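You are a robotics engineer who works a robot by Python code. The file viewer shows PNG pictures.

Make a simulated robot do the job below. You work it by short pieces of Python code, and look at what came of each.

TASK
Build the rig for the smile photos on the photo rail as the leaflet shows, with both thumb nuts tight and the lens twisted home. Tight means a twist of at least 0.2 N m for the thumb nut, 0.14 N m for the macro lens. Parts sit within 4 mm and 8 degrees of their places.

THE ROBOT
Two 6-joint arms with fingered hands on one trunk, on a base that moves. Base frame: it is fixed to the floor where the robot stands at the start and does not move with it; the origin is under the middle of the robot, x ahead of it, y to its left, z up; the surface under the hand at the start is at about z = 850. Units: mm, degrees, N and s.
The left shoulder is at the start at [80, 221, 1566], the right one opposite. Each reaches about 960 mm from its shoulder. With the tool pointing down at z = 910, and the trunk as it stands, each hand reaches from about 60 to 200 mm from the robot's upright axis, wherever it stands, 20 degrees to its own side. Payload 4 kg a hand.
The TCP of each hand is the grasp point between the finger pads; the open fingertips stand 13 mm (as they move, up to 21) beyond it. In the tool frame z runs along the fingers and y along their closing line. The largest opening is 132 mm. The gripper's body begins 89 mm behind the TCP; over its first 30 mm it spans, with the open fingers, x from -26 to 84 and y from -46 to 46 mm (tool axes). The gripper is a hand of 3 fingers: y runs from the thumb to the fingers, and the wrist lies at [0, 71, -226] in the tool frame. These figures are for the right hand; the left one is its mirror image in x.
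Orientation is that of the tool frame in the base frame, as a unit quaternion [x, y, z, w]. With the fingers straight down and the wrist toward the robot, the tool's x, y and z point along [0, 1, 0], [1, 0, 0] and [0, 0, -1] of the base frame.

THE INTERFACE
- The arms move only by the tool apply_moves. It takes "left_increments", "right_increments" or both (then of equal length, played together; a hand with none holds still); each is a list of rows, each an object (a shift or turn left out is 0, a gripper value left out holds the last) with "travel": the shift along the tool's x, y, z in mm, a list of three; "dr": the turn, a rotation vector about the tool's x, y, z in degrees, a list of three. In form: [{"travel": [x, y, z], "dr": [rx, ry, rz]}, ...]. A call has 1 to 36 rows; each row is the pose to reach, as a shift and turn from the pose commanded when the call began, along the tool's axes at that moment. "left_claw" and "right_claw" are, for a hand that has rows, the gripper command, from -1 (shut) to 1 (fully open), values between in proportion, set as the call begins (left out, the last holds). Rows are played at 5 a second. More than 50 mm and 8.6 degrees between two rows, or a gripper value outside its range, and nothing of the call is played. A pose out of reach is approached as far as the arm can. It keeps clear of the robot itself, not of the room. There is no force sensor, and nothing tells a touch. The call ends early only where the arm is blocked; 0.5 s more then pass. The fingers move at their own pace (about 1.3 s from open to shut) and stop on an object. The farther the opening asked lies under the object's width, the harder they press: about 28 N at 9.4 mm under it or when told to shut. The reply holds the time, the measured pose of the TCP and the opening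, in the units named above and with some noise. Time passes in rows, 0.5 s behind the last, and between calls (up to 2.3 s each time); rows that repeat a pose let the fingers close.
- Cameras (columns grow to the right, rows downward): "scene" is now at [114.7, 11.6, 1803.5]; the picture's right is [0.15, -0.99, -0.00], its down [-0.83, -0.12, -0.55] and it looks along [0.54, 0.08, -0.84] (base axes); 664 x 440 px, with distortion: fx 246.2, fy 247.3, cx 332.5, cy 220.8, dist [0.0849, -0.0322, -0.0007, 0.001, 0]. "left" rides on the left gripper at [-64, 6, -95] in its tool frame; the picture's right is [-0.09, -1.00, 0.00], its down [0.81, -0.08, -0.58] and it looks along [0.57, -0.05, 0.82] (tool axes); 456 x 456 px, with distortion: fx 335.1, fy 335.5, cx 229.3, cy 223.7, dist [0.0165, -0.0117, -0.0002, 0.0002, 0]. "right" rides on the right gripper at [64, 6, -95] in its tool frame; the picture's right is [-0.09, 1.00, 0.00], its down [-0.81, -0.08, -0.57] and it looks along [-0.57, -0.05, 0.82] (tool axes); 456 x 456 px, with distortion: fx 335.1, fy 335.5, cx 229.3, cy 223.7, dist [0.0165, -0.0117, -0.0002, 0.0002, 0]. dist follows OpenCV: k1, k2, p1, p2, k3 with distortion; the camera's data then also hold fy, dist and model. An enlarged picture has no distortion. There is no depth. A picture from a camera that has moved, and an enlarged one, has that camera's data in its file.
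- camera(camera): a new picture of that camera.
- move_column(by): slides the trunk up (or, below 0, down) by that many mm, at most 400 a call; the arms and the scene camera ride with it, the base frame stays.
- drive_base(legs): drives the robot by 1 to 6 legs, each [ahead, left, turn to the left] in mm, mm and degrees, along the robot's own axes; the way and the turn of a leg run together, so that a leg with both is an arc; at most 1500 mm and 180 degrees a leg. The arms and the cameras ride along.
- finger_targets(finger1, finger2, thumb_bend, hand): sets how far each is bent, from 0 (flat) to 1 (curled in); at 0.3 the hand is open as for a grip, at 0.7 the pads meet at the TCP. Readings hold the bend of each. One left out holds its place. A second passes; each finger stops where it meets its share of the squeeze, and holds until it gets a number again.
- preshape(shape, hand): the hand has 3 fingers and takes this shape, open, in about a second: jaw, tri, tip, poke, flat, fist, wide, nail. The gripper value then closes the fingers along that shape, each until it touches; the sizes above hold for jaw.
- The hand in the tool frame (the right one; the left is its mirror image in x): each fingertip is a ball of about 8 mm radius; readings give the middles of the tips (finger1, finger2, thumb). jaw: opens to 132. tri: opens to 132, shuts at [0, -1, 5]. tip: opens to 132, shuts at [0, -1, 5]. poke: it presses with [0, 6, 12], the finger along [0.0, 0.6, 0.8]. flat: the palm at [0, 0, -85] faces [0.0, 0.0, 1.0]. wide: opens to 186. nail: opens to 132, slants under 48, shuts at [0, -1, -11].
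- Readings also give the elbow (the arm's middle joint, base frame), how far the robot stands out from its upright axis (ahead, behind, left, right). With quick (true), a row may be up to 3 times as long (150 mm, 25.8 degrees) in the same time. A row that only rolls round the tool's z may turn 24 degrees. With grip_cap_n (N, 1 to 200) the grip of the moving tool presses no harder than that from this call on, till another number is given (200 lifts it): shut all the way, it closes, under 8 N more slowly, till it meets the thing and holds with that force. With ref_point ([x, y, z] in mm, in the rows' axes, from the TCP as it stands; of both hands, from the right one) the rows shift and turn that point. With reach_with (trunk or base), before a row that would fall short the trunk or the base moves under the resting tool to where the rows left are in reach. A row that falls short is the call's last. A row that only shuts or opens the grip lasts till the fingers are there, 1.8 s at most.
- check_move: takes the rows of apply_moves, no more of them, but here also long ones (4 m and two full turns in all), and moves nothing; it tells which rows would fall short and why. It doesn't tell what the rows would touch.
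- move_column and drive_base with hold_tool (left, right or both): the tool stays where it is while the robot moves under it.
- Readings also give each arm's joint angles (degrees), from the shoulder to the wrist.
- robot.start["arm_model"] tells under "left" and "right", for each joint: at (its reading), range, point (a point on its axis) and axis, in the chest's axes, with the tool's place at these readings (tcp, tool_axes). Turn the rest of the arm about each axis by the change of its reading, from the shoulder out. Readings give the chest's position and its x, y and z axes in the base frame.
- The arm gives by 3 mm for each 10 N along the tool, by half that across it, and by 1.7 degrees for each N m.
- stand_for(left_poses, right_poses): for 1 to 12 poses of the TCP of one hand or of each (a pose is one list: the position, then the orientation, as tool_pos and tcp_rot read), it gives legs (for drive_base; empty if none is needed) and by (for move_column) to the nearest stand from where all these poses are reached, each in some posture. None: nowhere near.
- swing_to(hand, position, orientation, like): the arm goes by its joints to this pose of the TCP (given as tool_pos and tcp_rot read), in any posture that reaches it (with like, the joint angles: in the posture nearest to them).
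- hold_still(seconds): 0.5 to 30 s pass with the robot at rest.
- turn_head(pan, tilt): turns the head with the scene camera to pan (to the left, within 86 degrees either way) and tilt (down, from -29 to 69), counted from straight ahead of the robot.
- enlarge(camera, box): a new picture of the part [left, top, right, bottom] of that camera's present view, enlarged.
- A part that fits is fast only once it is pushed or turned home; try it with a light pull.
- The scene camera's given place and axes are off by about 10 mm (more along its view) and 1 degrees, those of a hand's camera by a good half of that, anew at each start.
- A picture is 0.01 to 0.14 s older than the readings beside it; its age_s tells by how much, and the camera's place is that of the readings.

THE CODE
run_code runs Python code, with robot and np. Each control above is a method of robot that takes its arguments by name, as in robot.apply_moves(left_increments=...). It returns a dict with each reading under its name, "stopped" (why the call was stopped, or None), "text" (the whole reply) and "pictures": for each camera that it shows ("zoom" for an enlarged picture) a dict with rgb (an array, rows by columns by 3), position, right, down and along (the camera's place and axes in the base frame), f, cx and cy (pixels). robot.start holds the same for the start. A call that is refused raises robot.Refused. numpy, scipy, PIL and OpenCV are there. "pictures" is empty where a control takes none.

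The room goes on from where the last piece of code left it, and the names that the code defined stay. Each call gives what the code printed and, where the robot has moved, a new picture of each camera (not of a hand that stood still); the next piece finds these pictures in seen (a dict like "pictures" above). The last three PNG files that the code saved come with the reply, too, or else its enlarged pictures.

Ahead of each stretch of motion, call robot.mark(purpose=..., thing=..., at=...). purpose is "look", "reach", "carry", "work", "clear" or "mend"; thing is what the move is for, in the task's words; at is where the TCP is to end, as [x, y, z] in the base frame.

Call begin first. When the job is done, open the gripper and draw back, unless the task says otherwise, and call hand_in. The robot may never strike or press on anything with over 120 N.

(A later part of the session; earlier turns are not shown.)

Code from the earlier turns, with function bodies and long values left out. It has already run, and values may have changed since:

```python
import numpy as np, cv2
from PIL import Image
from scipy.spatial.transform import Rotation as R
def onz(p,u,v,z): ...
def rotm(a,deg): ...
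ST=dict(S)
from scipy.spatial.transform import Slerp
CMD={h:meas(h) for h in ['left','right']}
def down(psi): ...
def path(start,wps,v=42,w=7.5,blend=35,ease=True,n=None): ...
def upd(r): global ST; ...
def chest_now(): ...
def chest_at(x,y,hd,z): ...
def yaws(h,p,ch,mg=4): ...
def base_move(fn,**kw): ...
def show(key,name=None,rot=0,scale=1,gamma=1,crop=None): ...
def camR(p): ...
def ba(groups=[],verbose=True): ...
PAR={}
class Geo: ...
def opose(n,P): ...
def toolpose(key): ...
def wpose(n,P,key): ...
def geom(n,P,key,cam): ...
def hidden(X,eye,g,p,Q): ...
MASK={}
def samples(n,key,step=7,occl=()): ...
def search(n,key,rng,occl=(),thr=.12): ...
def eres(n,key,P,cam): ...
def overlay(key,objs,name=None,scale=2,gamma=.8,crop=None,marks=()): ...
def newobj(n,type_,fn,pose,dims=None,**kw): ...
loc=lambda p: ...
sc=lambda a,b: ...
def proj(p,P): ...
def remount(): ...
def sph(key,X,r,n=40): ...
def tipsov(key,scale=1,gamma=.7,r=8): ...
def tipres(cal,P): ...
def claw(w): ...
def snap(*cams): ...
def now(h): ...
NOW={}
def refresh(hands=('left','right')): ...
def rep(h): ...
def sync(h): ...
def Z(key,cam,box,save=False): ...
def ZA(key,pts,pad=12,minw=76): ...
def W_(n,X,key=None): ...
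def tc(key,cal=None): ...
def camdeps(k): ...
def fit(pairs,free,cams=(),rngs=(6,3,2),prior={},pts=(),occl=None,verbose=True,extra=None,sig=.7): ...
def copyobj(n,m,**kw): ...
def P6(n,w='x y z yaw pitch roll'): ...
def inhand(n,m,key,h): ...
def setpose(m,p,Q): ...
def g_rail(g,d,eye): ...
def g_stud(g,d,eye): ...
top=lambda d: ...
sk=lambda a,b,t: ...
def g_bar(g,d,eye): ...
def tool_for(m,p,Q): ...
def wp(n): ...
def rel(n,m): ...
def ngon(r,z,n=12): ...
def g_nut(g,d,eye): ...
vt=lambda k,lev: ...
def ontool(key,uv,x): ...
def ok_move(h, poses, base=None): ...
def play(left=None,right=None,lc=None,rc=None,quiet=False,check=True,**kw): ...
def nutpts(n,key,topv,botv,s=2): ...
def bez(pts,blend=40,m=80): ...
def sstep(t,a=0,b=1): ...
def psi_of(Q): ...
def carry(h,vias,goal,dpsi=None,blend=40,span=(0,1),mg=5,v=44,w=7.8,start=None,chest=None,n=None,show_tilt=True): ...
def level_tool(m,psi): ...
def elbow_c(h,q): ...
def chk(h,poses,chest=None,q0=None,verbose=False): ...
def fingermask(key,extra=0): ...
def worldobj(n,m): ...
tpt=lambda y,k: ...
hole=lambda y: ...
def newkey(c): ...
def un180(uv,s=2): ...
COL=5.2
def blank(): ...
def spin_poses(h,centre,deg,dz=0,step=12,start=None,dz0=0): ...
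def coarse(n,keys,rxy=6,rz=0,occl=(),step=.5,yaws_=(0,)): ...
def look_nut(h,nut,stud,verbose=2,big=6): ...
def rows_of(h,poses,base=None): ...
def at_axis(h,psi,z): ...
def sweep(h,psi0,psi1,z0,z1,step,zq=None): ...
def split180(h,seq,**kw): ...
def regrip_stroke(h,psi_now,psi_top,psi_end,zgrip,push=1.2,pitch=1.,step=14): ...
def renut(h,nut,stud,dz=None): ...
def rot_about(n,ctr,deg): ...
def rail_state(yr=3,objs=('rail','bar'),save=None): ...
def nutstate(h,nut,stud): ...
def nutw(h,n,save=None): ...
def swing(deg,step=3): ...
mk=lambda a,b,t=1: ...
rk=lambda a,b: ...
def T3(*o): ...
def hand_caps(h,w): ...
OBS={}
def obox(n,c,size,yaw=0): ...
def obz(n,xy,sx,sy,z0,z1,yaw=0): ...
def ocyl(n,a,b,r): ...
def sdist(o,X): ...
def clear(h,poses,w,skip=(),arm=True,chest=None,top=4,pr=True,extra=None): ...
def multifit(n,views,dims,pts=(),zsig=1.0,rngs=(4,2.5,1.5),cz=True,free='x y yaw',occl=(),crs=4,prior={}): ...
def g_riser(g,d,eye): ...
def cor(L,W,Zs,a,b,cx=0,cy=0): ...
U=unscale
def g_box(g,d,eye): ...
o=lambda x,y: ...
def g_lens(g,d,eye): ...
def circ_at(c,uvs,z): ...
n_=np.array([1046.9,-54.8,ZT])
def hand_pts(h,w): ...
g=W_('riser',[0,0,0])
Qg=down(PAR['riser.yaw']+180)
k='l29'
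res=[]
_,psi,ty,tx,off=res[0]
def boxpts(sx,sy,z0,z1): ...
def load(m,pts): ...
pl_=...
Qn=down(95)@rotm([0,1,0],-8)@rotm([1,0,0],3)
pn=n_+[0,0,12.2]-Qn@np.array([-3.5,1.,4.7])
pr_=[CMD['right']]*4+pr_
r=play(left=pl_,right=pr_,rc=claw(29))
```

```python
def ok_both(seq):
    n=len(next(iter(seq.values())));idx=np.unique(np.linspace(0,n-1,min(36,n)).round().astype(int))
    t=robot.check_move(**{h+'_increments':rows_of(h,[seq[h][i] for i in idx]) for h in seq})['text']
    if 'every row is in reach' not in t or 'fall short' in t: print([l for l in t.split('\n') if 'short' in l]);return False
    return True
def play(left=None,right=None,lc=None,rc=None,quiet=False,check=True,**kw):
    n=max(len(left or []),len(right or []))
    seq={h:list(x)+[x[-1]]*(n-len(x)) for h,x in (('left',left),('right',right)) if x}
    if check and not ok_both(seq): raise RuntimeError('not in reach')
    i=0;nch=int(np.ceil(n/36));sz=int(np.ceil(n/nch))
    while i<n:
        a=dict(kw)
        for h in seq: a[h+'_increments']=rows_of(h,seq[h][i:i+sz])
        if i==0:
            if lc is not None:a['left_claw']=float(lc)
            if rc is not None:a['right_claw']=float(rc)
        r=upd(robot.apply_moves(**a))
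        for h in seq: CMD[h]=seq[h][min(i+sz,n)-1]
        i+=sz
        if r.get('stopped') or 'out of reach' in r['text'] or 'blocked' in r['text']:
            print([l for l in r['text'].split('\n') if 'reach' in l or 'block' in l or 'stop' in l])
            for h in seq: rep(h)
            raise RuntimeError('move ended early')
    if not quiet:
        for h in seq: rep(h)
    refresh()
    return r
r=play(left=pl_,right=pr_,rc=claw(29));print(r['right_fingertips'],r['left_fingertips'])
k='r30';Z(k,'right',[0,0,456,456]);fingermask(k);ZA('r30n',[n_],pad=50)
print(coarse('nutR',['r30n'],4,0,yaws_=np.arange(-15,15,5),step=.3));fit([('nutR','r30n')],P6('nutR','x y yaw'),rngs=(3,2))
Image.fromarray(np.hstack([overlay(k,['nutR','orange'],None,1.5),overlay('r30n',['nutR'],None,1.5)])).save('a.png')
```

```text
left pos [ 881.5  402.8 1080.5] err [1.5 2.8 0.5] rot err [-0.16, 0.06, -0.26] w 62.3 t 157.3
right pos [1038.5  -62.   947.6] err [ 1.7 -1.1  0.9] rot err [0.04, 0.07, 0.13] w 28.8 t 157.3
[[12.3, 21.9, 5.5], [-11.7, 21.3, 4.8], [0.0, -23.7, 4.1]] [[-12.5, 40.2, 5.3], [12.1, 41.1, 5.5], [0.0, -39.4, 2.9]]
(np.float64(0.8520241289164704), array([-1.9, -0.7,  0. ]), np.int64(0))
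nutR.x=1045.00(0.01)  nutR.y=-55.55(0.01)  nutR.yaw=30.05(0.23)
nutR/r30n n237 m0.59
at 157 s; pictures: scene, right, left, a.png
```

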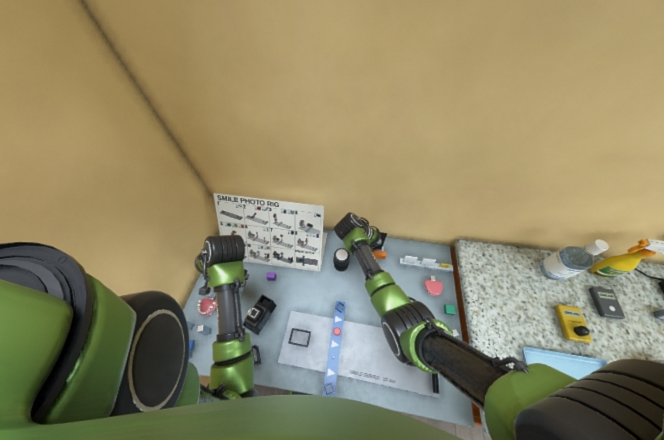

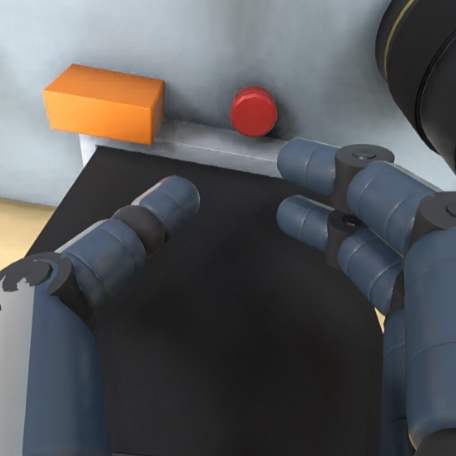

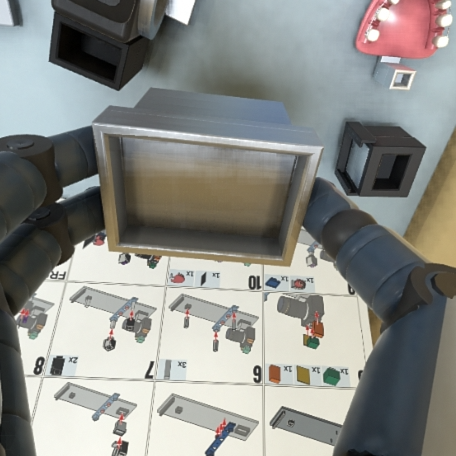

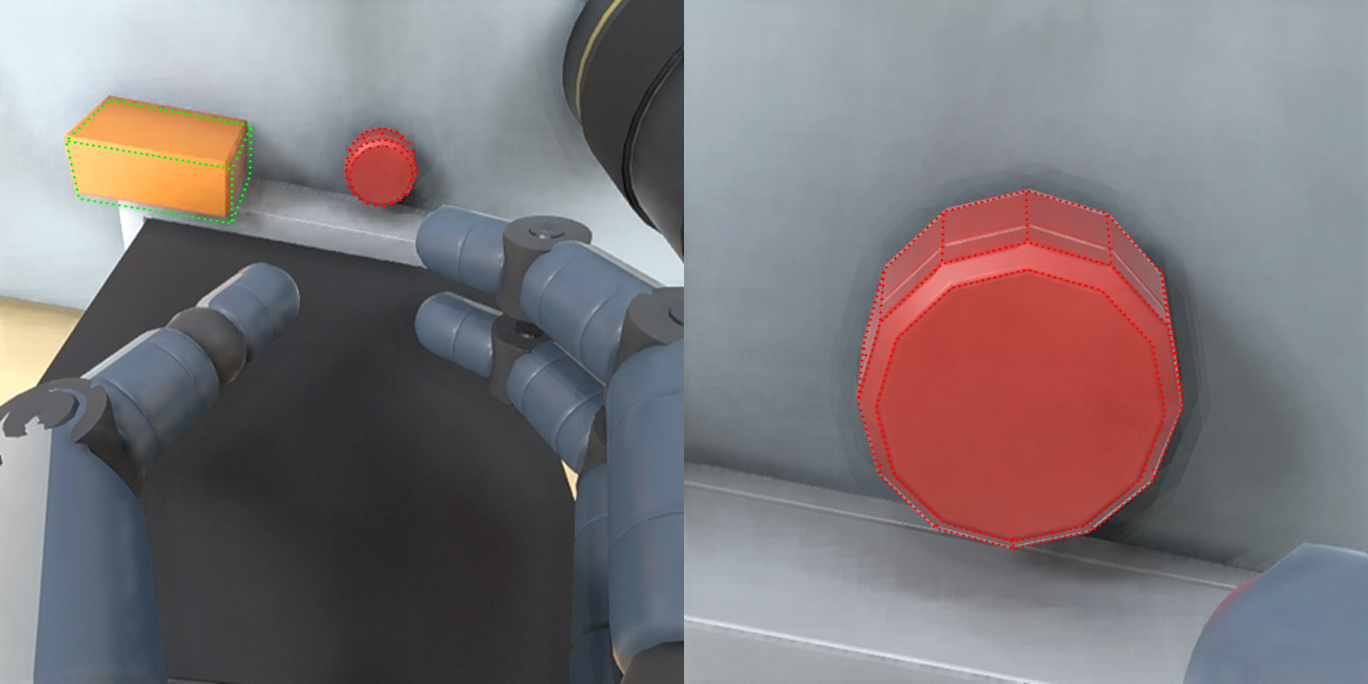

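```python
Z('l30a','left',[240,285,370,390]);Z('l30b','left',[30,285,250,390]);Z('l30f','left',[320,105,440,215]);Z('l30c','left',[35,0,215,110])
Image.fromarray(np.hstack([show('l30a',None,2,1.5),show('l30b',None,2,1.5)])).save('b.png')
fit([('nutR','r30n')],P6('nutR','x y z yaw'),rngs=(3,2))
n_=W_('nutR',[0,0,-COL]);sync('right')
pn=n_+[0,0,12.2]-Qn@np.array([-3.5,1.,4.7]);print(pn)
pr_=path(CMD['right'],[(pn+[0,-1.5,60],Qn),(pn+[0,-1,16],Qn)],v=14,blend=5)
r=play(right=pr_)
k='r31';Z(k,'right',[0,0,456,456]);ZA('r31n',[n_],pad=55)
print(coarse('nutR',['r31n'],3,1,step=.3));fit([('nutR','r31n')],P6('nutR','x y z yaw'),rngs=(3,2))
tp,T=NOW['right'];print('nut in tool',T.T@(W_('nutR',[0,0,7])-tp))
ZA('s31',[n_],pad=10);show('s31','a.png',0,1.3,.7)
```

```text
nutR.x=1044.42(0.04)  nutR.y=-55.63(0.01)  nutR.z=856.58(0.09)  nutR.yaw=28.98(0.17)
nutR/r30n n239 m0.18
[1040.4  -56.7  867.8]
right pos [1041.   -57.7  882.7] err [ 0.6 -0.  -1.1] rot err [-0.1, 0.03, 0.08] w 28.8 t 159.1
(np.float64(0.8693153299296232), array([ 1.8, -0. , -1. ]), 0)
nutR.x=1046.05(0.04)  nutR.y=-55.76(0.01)  nutR.z=855.57(0.05)  nutR.yaw=28.70(0.15)
nutR/r31n n275 m0.22
nut in tool [-2.4  2.6 20.5]
at 159 s; pictures: scene, right, b.png, a.png
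```

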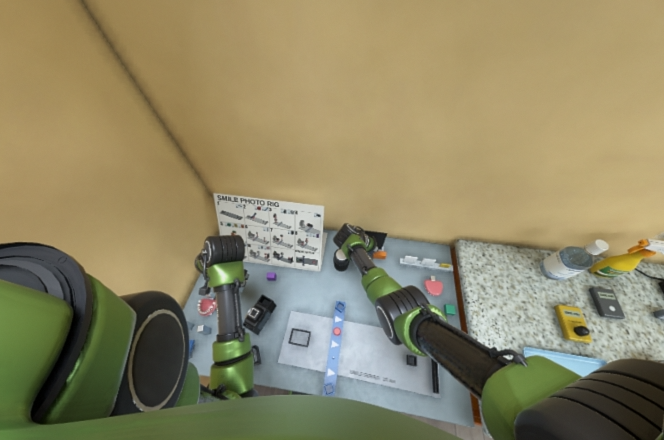

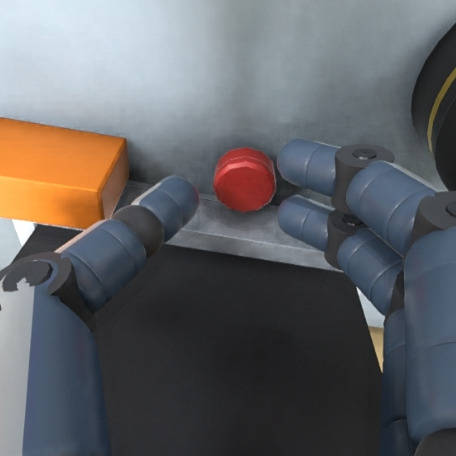

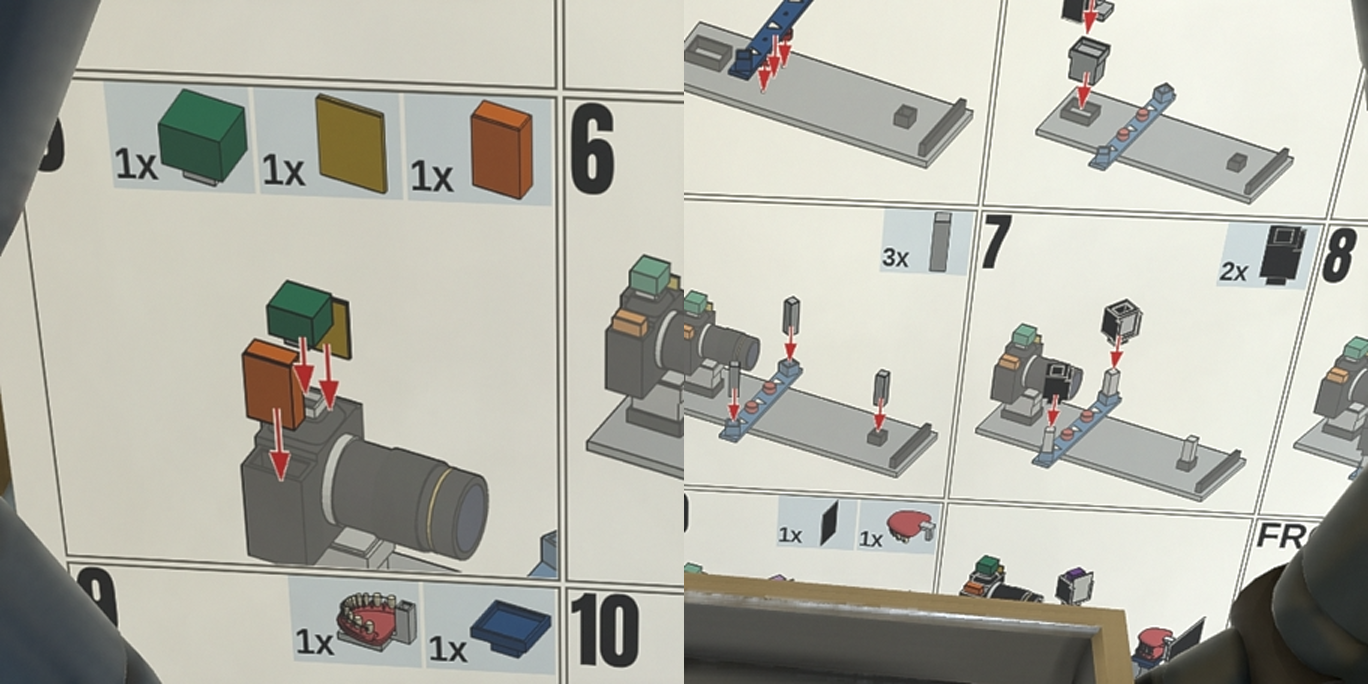

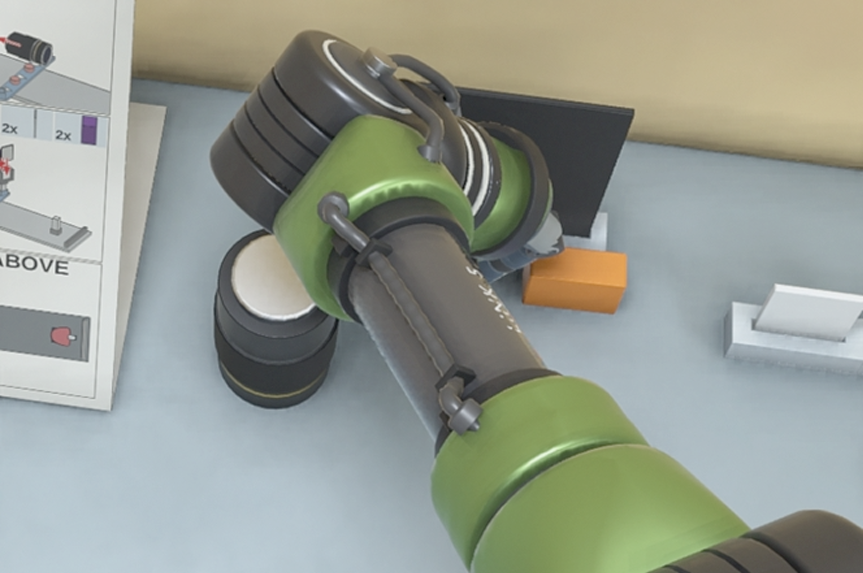

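```python
n_=W_('nutR',[0,0,-COL]);sync('right')
pn=n_+[0,0,11.8]-Qn@np.array([-2.8,1.2,4.7]);print(pn)
r=play(right=path(CMD['right'],[(pn,Qn)],v=7))
r=play(right=[CMD['right']],rc=claw(8));print(r['right_fingertips'])
k='r32n';ZA(k,[n_],pad=60);copyobj('nutR','nut3');print(coarse('nut3',[k],5,3,step=.3,yaws_=np.arange(-15,15,5)));fit([('nut3',k)],P6('nut3'),rngs=(6,4,2));overlay(k,['nut3'],'a.png',2)
inhand('nut3','nutH',k,'right');print(np.round([PAR[q] for q in P6('nutH')],2))
```

```text
[1042.7  -57.   866.5]
right pos [1043.3  -56.8  865.6] err [ 0.6  0.2 -0.8] rot err [0.02, -0.04, -0.04] w 28.9 t 160.2
right pos [1041.9  -57.2  867.3] err [-0.8 -0.2  0.8] rot err [0.07, 0.11, 0.08] w 18.3 t 161.3
[[11.9, 13.0, 3.5], [-11.7, 19.8, 5.0], [-0.8, -13.9, 1.5]]
(np.float64(0.6398727828521373), array([ 0.7,  1.9, -2. ]), np.int64(5))
nut3.x=1046.98(0.11)  nut3.y=-53.98(0.03)  nut3.z=853.31(0.11)  nut3.yaw=33.81(0.25)  nut3.pitch=0.46(0.21)  nut3.roll=-0.41(0.20)
nut3/r32n n143 m0.35
[  -3.4    3.5   14.5  150.7   -6.  -174. ]
at 161 s; pictures: scene, right, a.png
```

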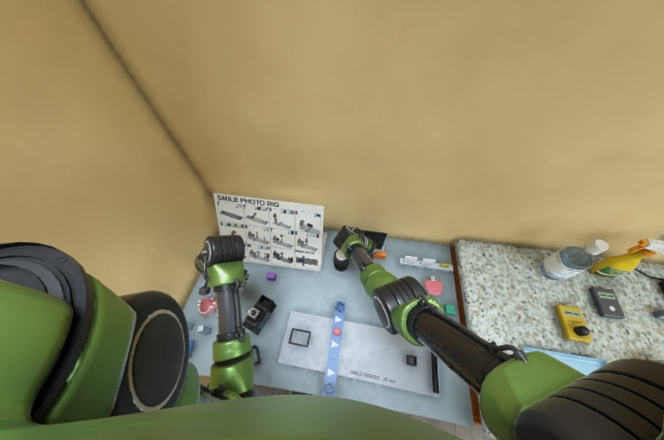

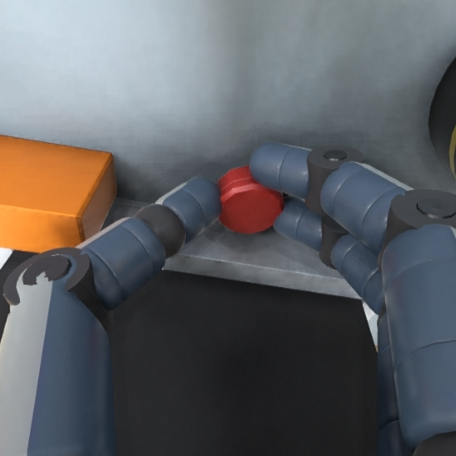

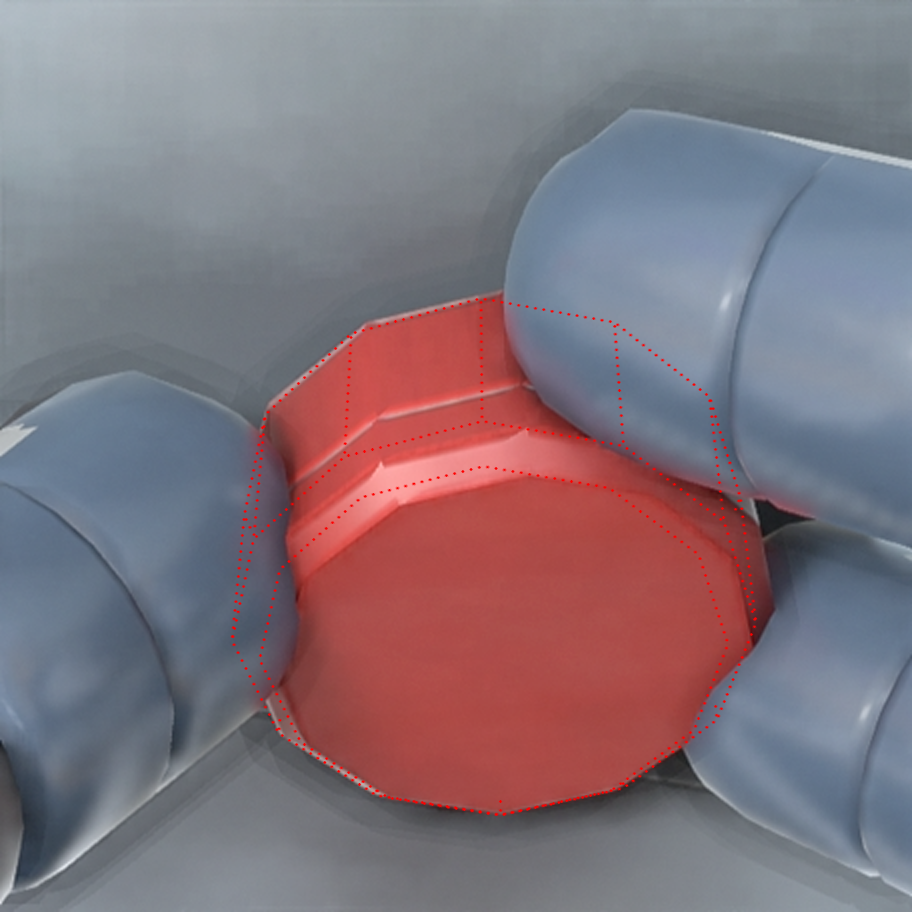

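```python
c=tc(k);d_=onz(c,*U((530,475),2),866)-onz(c,*U((500,813),2),866);PAR['nut3.yaw']=np.degrees(np.arctan2(d_[1],d_[0]));PAR['nut3.z']=855.5
P_=[('nut3',k,vt(i,l),U(uv,2)) for i,l,uv in[(0,2,(530,475)),(1,2,(398,503)),(2,2,(300,595)),(0,1,(527,431)),(1,1,(380,464)),(1,0,(365,326)),(2,0,(268,411)),(6,2,(500,813)),(7,2,(615,790)),(10,2,(733,555))]]
MASK[k]=[U([(500,270),(530,390),(740,500),(912,560),(912,100),(600,100)],2),U([(0,380),(260,400),(305,620),(270,715),(0,912)],2),U([(770,520),(680,740),(912,912),(912,520)],2)]
fit([('nut3',k)],P6('nut3'),pts=P_,rngs=(3,2));overlay(k,['nut3'],'a.png',2)
inhand('nut3','nutH',k,'right');print(np.round([PAR[q] for q in P6('nutH')],2))
p,Q=opose('nutH',PAR);print('tips in nut frame',[(Q.T@(np.array(f)-p)).round(1) for f in ST['right_fingertips']])
```

```text
nut3.x=1043.97(0.11)  nut3.y=-54.05(0.02)  nut3.z=856.30(0.11)  nut3.yaw=179.47(0.13)  nut3.pitch=-3.54(0.11)  nut3.roll=6.12(0.13)
nut3/r32n n161 m0.45
[  -0.8    3.5   11.1    5.1   11.7 -176.1]
tips in nut frame [array([14.8, -8. ,  5.3]), array([ -8. , -16.6,   9. ]), array([ 0.5, 17.9,  8.5])]
at 161 s; pictures: a.png
```

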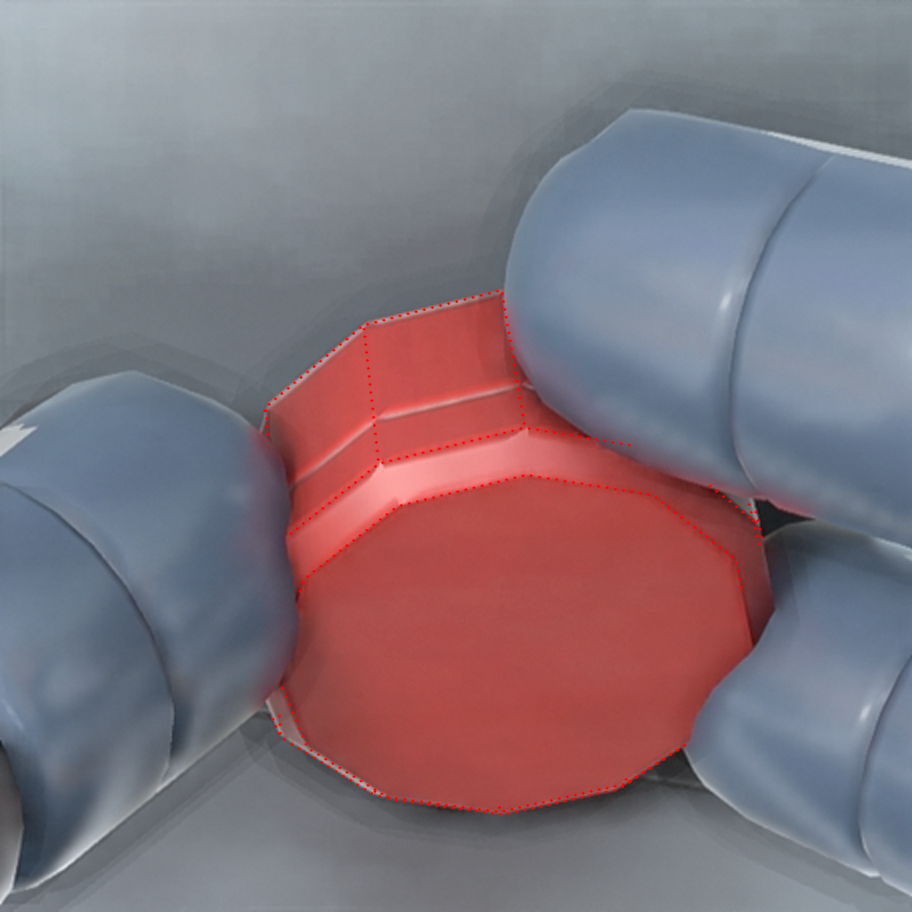

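```python
robot.mark(purpose='carry',thing='thumb nut',at=[667,86,890])
p,Q=CMD['right']
pr_=[(p+d,Q) for d in([0,-.5,5],[-.5,-1,13],[-1,-1.5,23],[-2,-3,33],[-5,-8,41])]
r=play(right=pr_);print(r['right_fingertips'])
k='r33n';ZA(k,[W_('nutH',[0,0,0])],pad=60);MASK[k]=MASK['r32n'];print(coarse('nutH',[k],2,2,step=.25));fit([('nutH',k)],P6('nutH'),rngs=(6,4,2));overlay(k,['nutH'],'a.png',1.5)
p,Q=opose('nutH',PAR);print('tips in nut frame',[(Q.T@(np.array(f)-p)).round(1) for f in ST['right_fingertips']])
```

```text
right pos [1035.8  -64.2  907.5] err [-1.9  0.8 -0. ] rot err [0.04, 0.01, 0.04] w 18.4 t 162.9
[[11.9, 13.0, 3.5], [-11.7, 19.8, 5.0], [-0.8, -13.9, 1.5]]
(np.float64(0.7867434682455167), array([-1.2,  0. ,  2. ]), 0)
nutH.x=-1.49(0.08)  nutH.y=3.51(0.03)  nutH.z=12.48(0.11)  nutH.yaw=4.70(0.18)  nutH.pitch=12.55(0.11)  nutH.roll=-175.23(0.17)
nutH/r33n n154 m0.35
tips in nut frame [array([15.7, -7.9,  6.4]), array([ -7. , -16.2,  10.6]), array([ 1.7, 18.3,  9.4])]
at 163 s; pictures: scene, right, a.png
```

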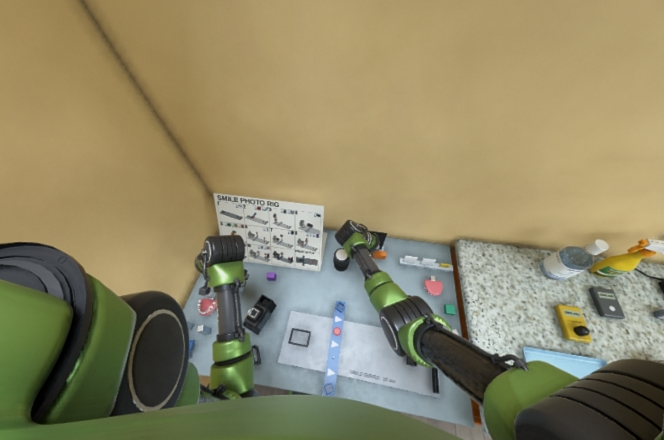

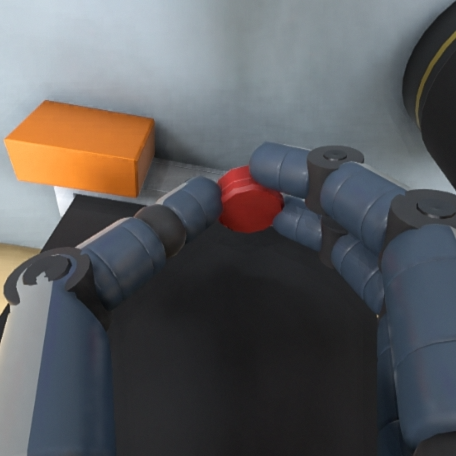

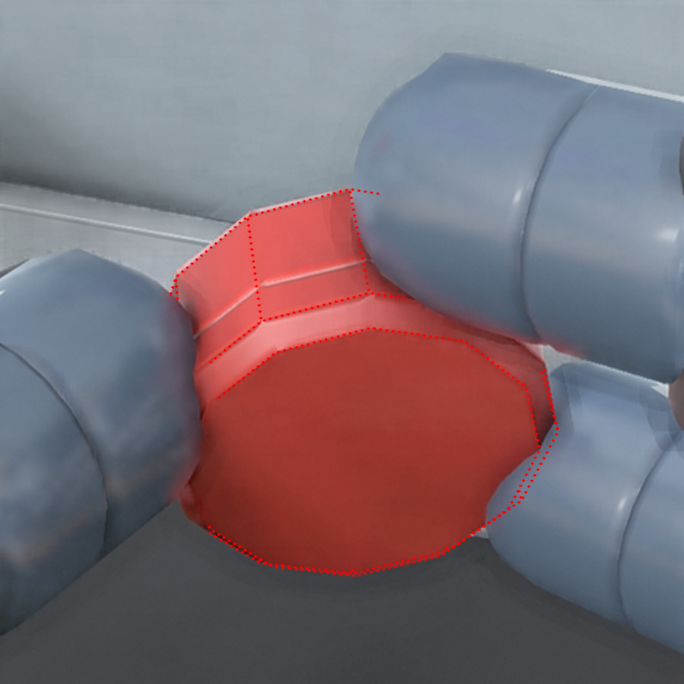

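```python
PAR['nutH.x']=-1.3;PAR['nutH.z']=12.1
sN=W_('stN',[0,0,0]);print(sN)
cp,cR=chest_now()
for back in(200,215,230,245,260,275):
    ch=chest_at(cp[0]-back*.983,cp[1]+back*.184,-10.6,1585);print(back,[yaws('right',(sN[0],sN[1],zz),ch,2) for zz in(886,900)],np.linalg.norm((ch[0]+ch[1]@[74,-221,0]-sN)[:2]).round())
sync('right')
pr_=carry('right',[CMD['right'][0]+[-8,-14,40]],(np.array([940,-70,985.]),down(130)),blend=25,v=32,span=(.35,1));chk('right',pr_);clear('right',pr_,20)
r=play(right=pr_)
r=base_move(robot.drive_base,legs=[[-240,0,0]]);blank()
```

```text
[667.1  86.3 862.9]
200 [[(-180, -160), (-145, 0), (60, 175)], [(-180, -160), (-145, -10), (70, 175)]] 386.0
215 [[(-180, -160), (-145, 5), (50, 175)], [(-180, -160), (-145, -10), (65, 175)]] 398.0
230 [[(-180, -160), (-145, 15), (40, 175)], [(-180, -160), (-145, -10), (60, 175)]] 410.0
245 [[(-180, -165), (-145, 175)], [(-180, -165), (-145, -5), (50, 175)]] 422.0
260 [[(-180, -165), (-150, 175)], [(-180, -165), (-150, 5), (40, 175)]] 435.0
275 [[(-180, -165), (-150, 175)], [(-180, -165), (-150, 175)]] 447.0
right rows 8 min margin 27 at 1 max step 10 elbow 252 minJ4 58 end q [ -28.4    0.9    0.    95.2  -37.2  -80.7 -111.1]
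clear right [('backdrop', (16.0, 'box0', 0)), ('lens', (20.8, 'f2', 0)), ('lensm', (27.0, 'f2', 0)), ('orange', (27.1, 't0', 0))]
right pos [939.6 -68.8 982.9] err [-0.4  1.2 -2.1] rot err [0.03, 0.06, -0.32] w 18.2 t 165.0
[253.7, 137.6, -10.3] [257.6, 139.7, 1584.1] t 167.6
left [648.4, 448.7, 1081.6] [0.994, -0.108, 0.0, 0.001]
right [709.2, -24.1, 982.7] [-0.341, 0.94, -0.001, 0.001]
at 168 s; pictures: scene, right, left
```

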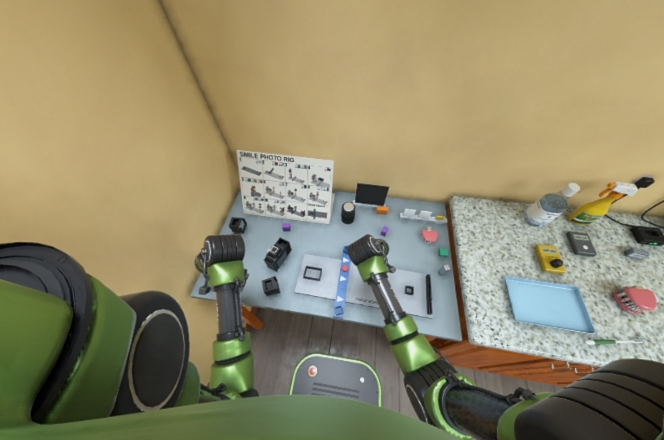

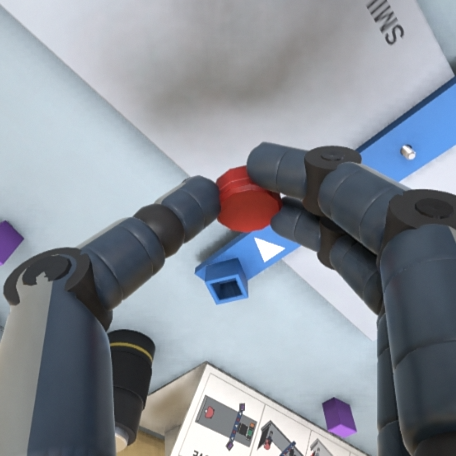

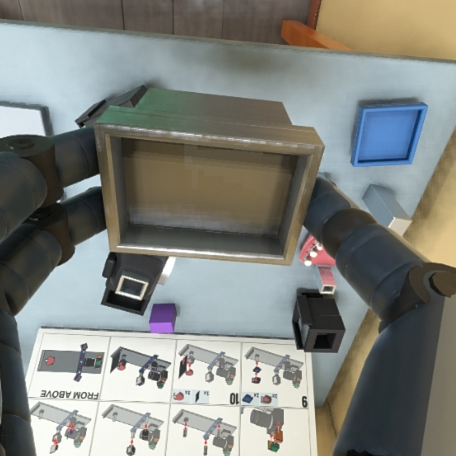

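```python
Z('l34t','left',[335,85,445,185]);Z('s34','scene',[205,205,330,310])
r=base_move(robot.drive_base,legs=[[-35,0,0]])
rail_state(1);sN=W_('stN',[0,0,0]);print(sN,[yaws('right',(sN[0],sN[1],zz),chest_now(),2) for zz in(886,900)])
hp,hQ=opose('nutH',PAR);tip=hp+hQ@[0,0,-COL]
Qg=level_tool('nutH',165);tp=W_('stN',[1.5,0,16.4+28])-Qg@tip
pr_=carry('right',[tp+[5,-15,40]],(tp,Qg),blend=30,v=32);chk('right',pr_)
r=play(right=pr_)
k0,k1='r35','r35n';Z(k0,'right',[0,0,456,456]);fingermask(k0);ZA(k1,[W_('nutH',[0,0,6]),W_('stN',[0,0,10])],pad=50)
worldobj('bar','barL');coarse('barL',[k0],5,3,occl=['barL','nutH'],yaws_=(-.7,0,.7));fit([('barL',k0)],P6('barL','x y z yaw'),rngs=(3,2,1.5),occl=['barL','nutH'])
PAR['stB.x']=0;PAR['stB.y']=-40
Image.fromarray(np.hstack([overlay(k0,['barL'],None,1.5),overlay(k1,['nutH','stB'],None,1.5)])).save('a.png')
```

```text
[222.7, 144.8, -10.5] [221.1, 145.5, 1584.5] t 169.3
left [611.5, 455.2, 1080.9] [0.994, -0.108, 0.001, 0.001]
right [673.3, -17.0, 984.5] [-0.341, 0.94, -0.001, 0.001]
rail [706.56, 78.52, -102.53] score 0.96
[667.9  86.  862.9] [[(-180, -165), (-150, 175)], [(-180, -165), (-150, 175)]]
right rows 7 min margin 37 at 0 max step 6 elbow 248 minJ4 87 end q [ -30.8   -0.7    0.    86.6  -15.1  -50.  -133.9]
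right pos [670.6  78.8 925. ] err [-0.1 -0.8  1.3] rot err [-0.05, 0.22, -0.09] w 17.5 t 171.3
barL.x=704.62(0.06)  barL.y=75.28(0.08)  barL.z=864.44(0.13)  barL.yaw=-101.74(0.03)
barL/r35 n282 m0.25
at 171 s; pictures: scene, right, left, a.png
```

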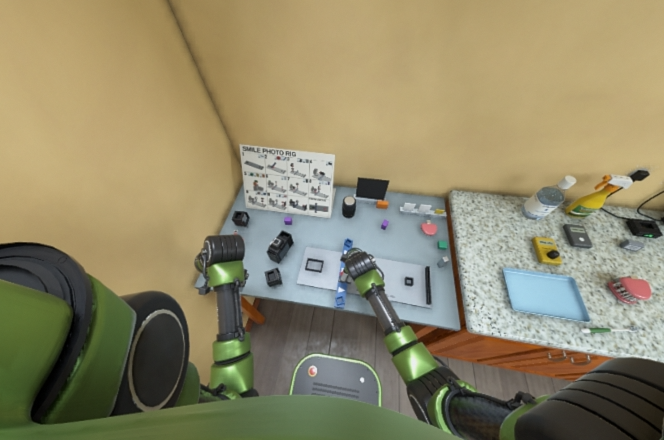

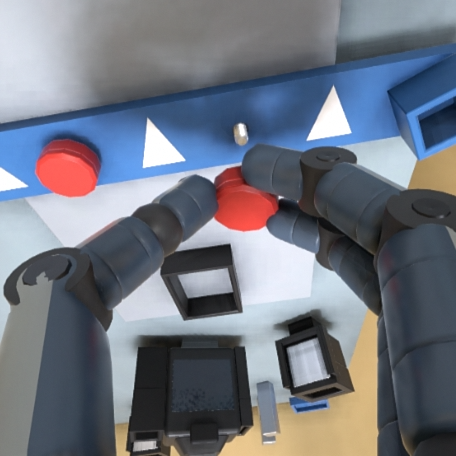

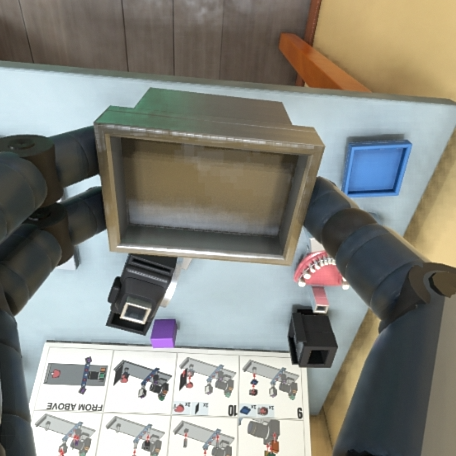

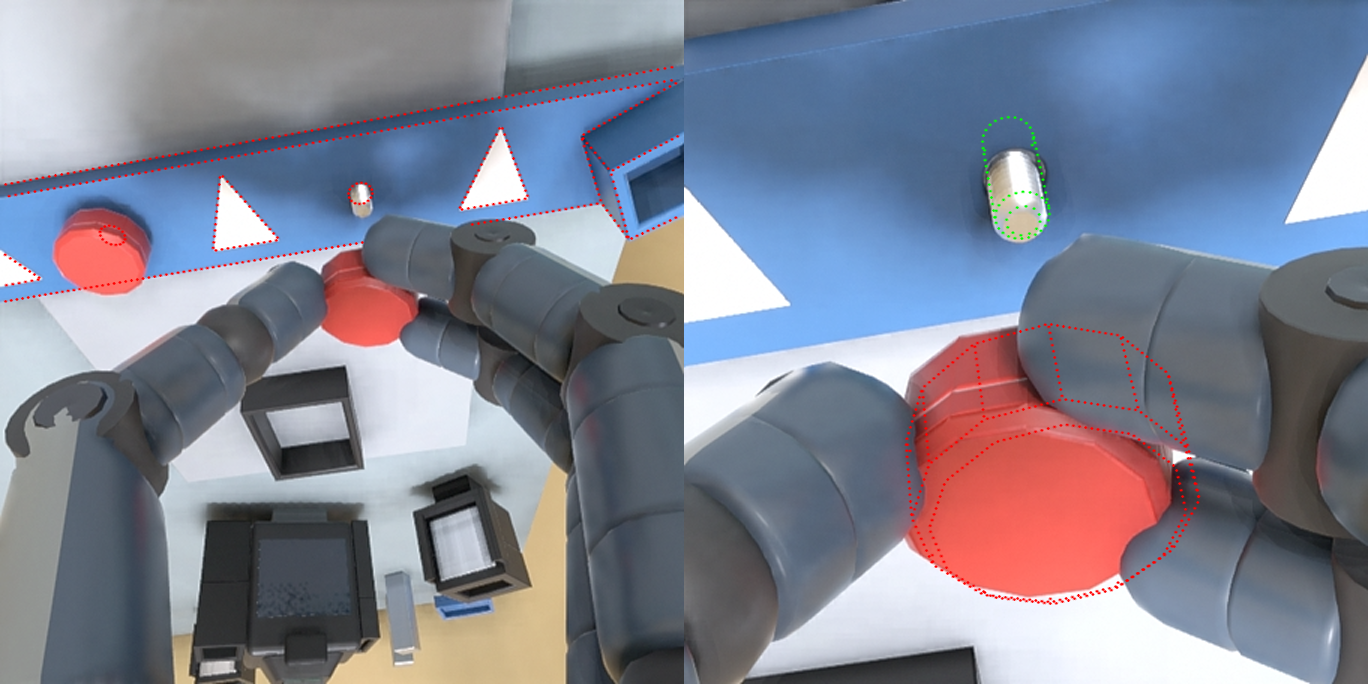

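```python
Z('r35b','right',[115,325,265,456]);Z('r35f','right',[265,300,365,400])
k='r35m';ZA(k,[W_('nutH',[0,0,5])],pad=45);MASK[k]=[]
print(coarse('nutH',[k],3,2,step=.25,yaws_=(-6,-3,0,3,6)));fit([('nutH',k)],P6('nutH'),rngs=(5,3,2))
fit([('stB',k1)],P6('stB','x y'),pts=[('stB',k1,top,o(1020,222))],rngs=(3,2),occl=['barL','stB'])
overlay(k,['nutH'],'a.png',2);print(rel('nutH','stB'),ST['right_fingertips'])
```

```text
(np.float64(0.5631825545896832), array([ 0.8, -1. ,  0. ]), 3)
nutH.x=0.09(0.07)  nutH.y=2.54(0.02)  nutH.z=11.17(0.10)  nutH.yaw=6.43(0.19)  nutH.pitch=13.76(0.10)  nutH.roll=-175.79(0.15)
nutH/r35m n145 m0.41
stB.x=-0.47(0.07)  stB.y=-39.71(0.03)
stB/r35n n25 m0.15
(array([ 1.4,  2.5, 49.9]), array([-9.1, -1.5, -1.1])) [[11.9, 10.5, 2.9], [-11.9, 17.2, 4.4], [0.4, -16.2, 2.9]]
at 171 s; pictures: a.png
```

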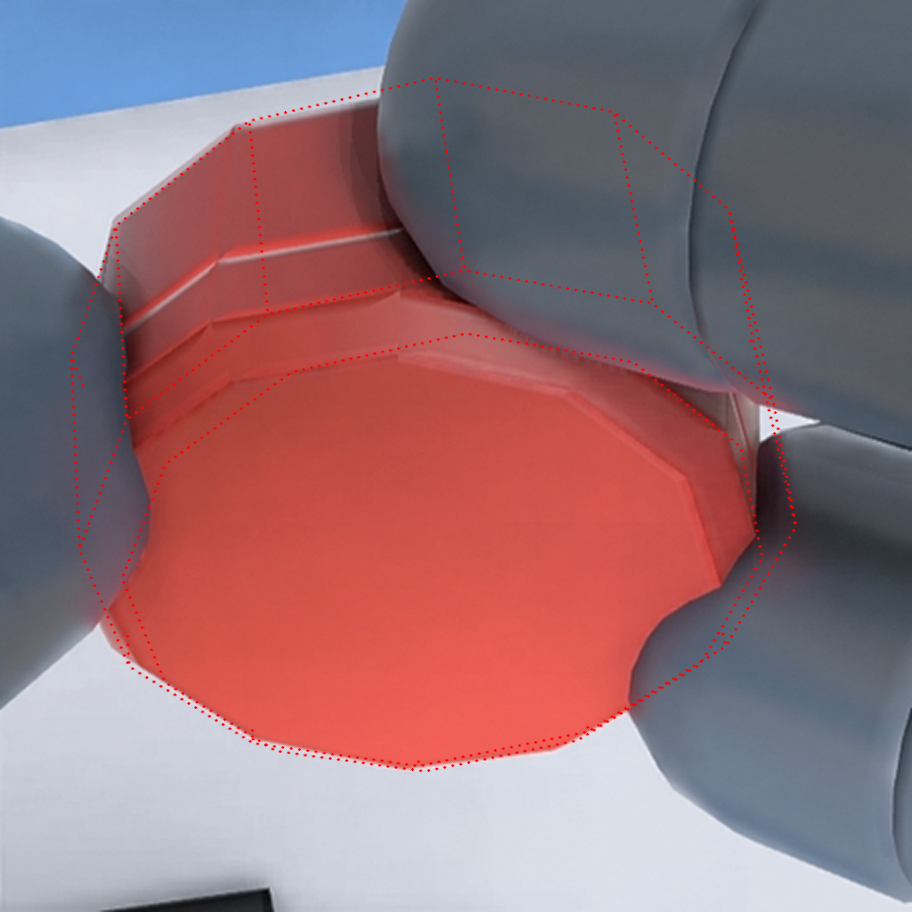

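```python
P_=[('nutH',k,vt(i,l),U(uv,2)) for i,l,uv in[(0,2,(400,354)),(1,2,(229,381)),(0,1,(398,291)),(1,1,(212,322)),(1,0,(236,127)),(2,0,(115,222)),(11,2,(564,390)),(10,2,(683,478)),(6,2,(415,767)),(5,2,(255,738)),(7,2,(557,746))]]
MASK[k]=[U([(370,0),(372,200),(450,300),(740,405),(912,450),(912,0)],2),U([(0,210),(130,300),(160,520),(105,625),(0,720)],2),U([(755,430),(745,550),(620,660),(640,760),(912,912),(912,420)],2)]
fit([('nutH',k)],P6('nutH'),pts=P_,rngs=(3,2));overlay(k,['nutH'],'a.png',1.5);print(rel('nutH','stB'))
p,Q=opose('nutH',PAR);print('tips in nut frame',[(Q.T@(np.array(f)-p)).round(1) for f in ST['right_fingertips']])
```

```text
nutH.x=-1.27(0.07)  nutH.y=2.64(0.02)  nutH.z=12.99(0.10)  nutH.yaw=2.39(0.13)  nutH.pitch=15.02(0.09)  nutH.roll=-184.93(0.10)
nutH/r35m n175 m0.41
(array([-0.4,  2.4, 48.4]), array([-5.1, -2.4, -9.4]))
tips in nut frame [array([15.6, -7.8,  5.6]), array([ -7.4, -15.9,   9.6]), array([ 3.5, 18. , 11.1])]
at 171 s; pictures: a.png
```

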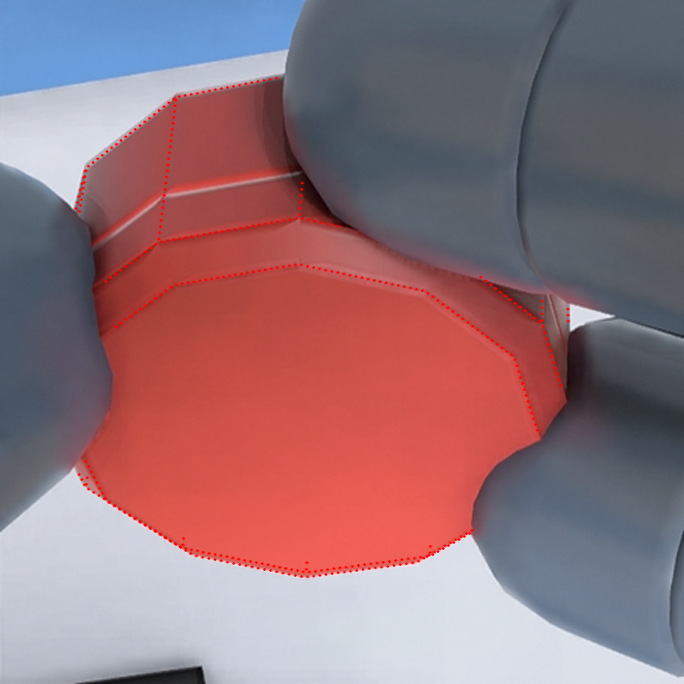

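```python
def nut_to(z,psi,xy=(0,0),level=1):
    hp,hQ=opose('nutH',PAR);tip=hp+hQ@[0,0,-COL];Qg=level_tool('nutH',psi)
    if level<1: Qg=Slerp([0,1],R.from_matrix([NOW['right'][1],Qg]))(level).as_matrix()
    return W_('stB',[xy[0],xy[1],z])-Qg@tip,Qg
def look2():
    k0,k=newkey('right'),newkey('right');Z(k0,'right',[0,0,456,456]);fingermask(k0);ZA(k,[W_('nutH',[0,0,5])],pad=45);MASK[k]=MASK['r35m']
    coarse('barL',[k0],4,2,occl=['barL','nutH']);fit([('barL',k0)],P6('barL','x y z yaw'),rngs=(3,2,1.5),occl=['barL','nutH'],verbose=False)
    fit([('nutH',k)],P6('nutH'),rngs=(8,5,3,2),verbose=False)
    print('nut',np.round([PAR[q] for q in P6('nutH')],1),'rel',rel('nutH','stB'),'collar',np.round(opose('barL',PAR)[1].T@(W_('nutH',[0,0,-COL])-W_('stB',[0,0,0])),2),ST['right_fingertips'])
    Image.fromarray(np.hstack([overlay(k0,['barL'],None,1.3),overlay(k,['nutH'],None,1.3)])).save('a.png')
sync('right')
g=nut_to(19.5,165);pr_=path(CMD['right'],[(nut_to(27,165)[0],g[1]),g],v=10,w=5,blend=3)
r=play(right=pr_);look2()
```

```text
right pos [665.7  78.9 899.7] err [-0.3 -0.2 -1.9] rot err [-0.07, -0.11, 0.21] w 17.5 t 173.2
nut [  -0.6    2.8   12.3    2.4   15.5 -185.2] rel (array([ 0.3, -1.5, 24.9]), array([-6.3, -0.6, -0.2])) collar [ 0.3 -1.5 19.7] [[11.9, 10.5, 2.9], [-11.8, 17.7, 4.4], [0.3, -14.9, 3.1]]
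at 173 s; pictures: scene, right, a.png
```

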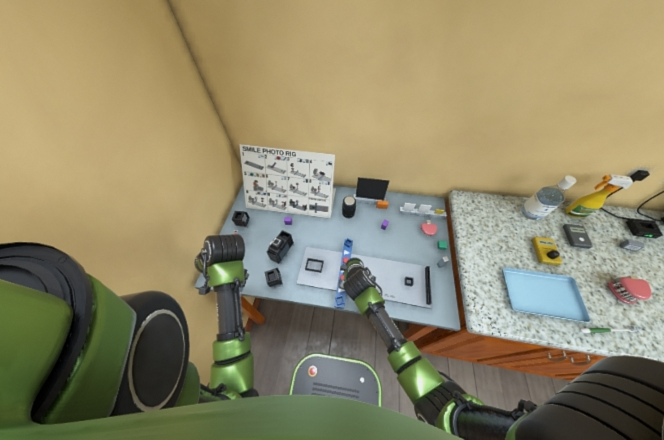

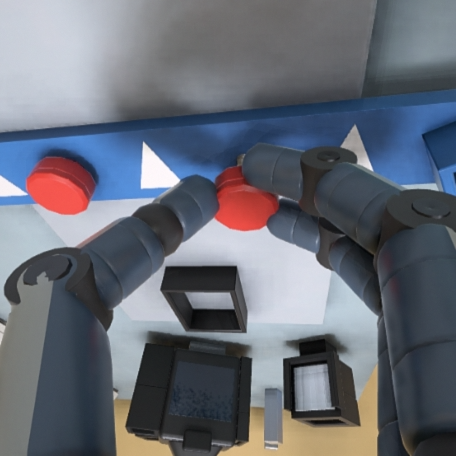

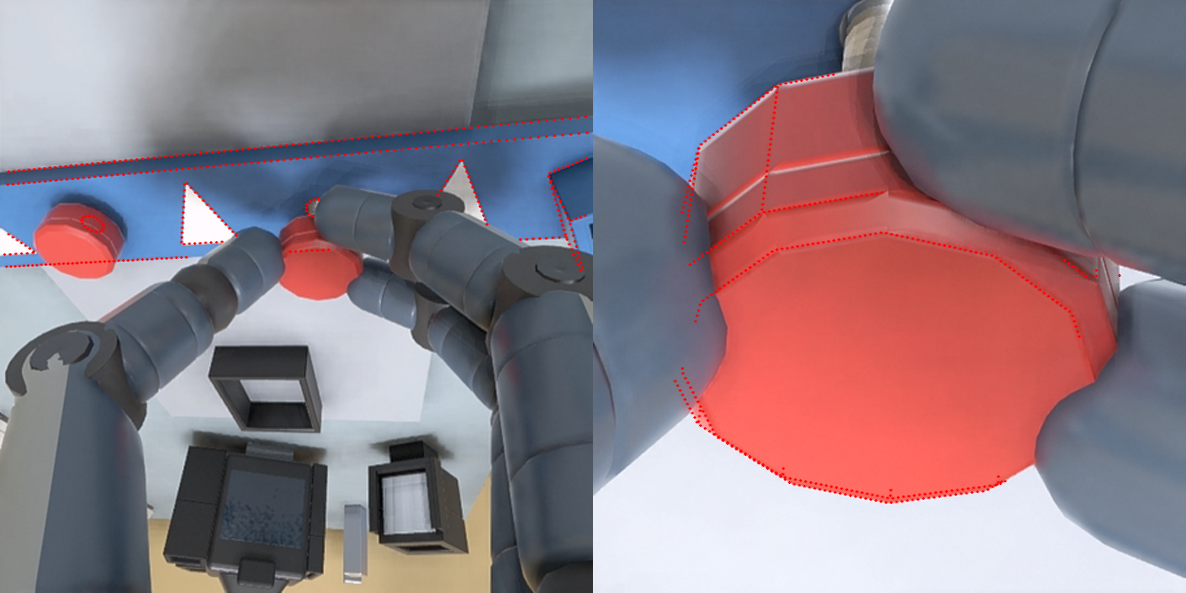

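```python
sync('right')
pr_=[nut_to(z,165,level=.5) for z in(19.3,17.5,15.5,13.5,11.8)]
r=play(right=pr_);look2()
```

```text
right pos [667.9  80.  897.5] err [0.6 1.3 5.7] rot err [0.35, -0.35, -0.01] w 17.6 t 174.4
nut [  -0.4    2.9   11.1    2.3   15.8 -185.4] rel (array([-0.6,  0.3, 23. ]), array([-6.2, -0.1, -0. ])) collar [-0.6  0.3 17.8] [[11.9, 10.5, 2.9], [-11.8, 17.7, 4.4], [0.3, -14.9, 3.1]]
at 174 s; pictures: scene, right, a.png
```

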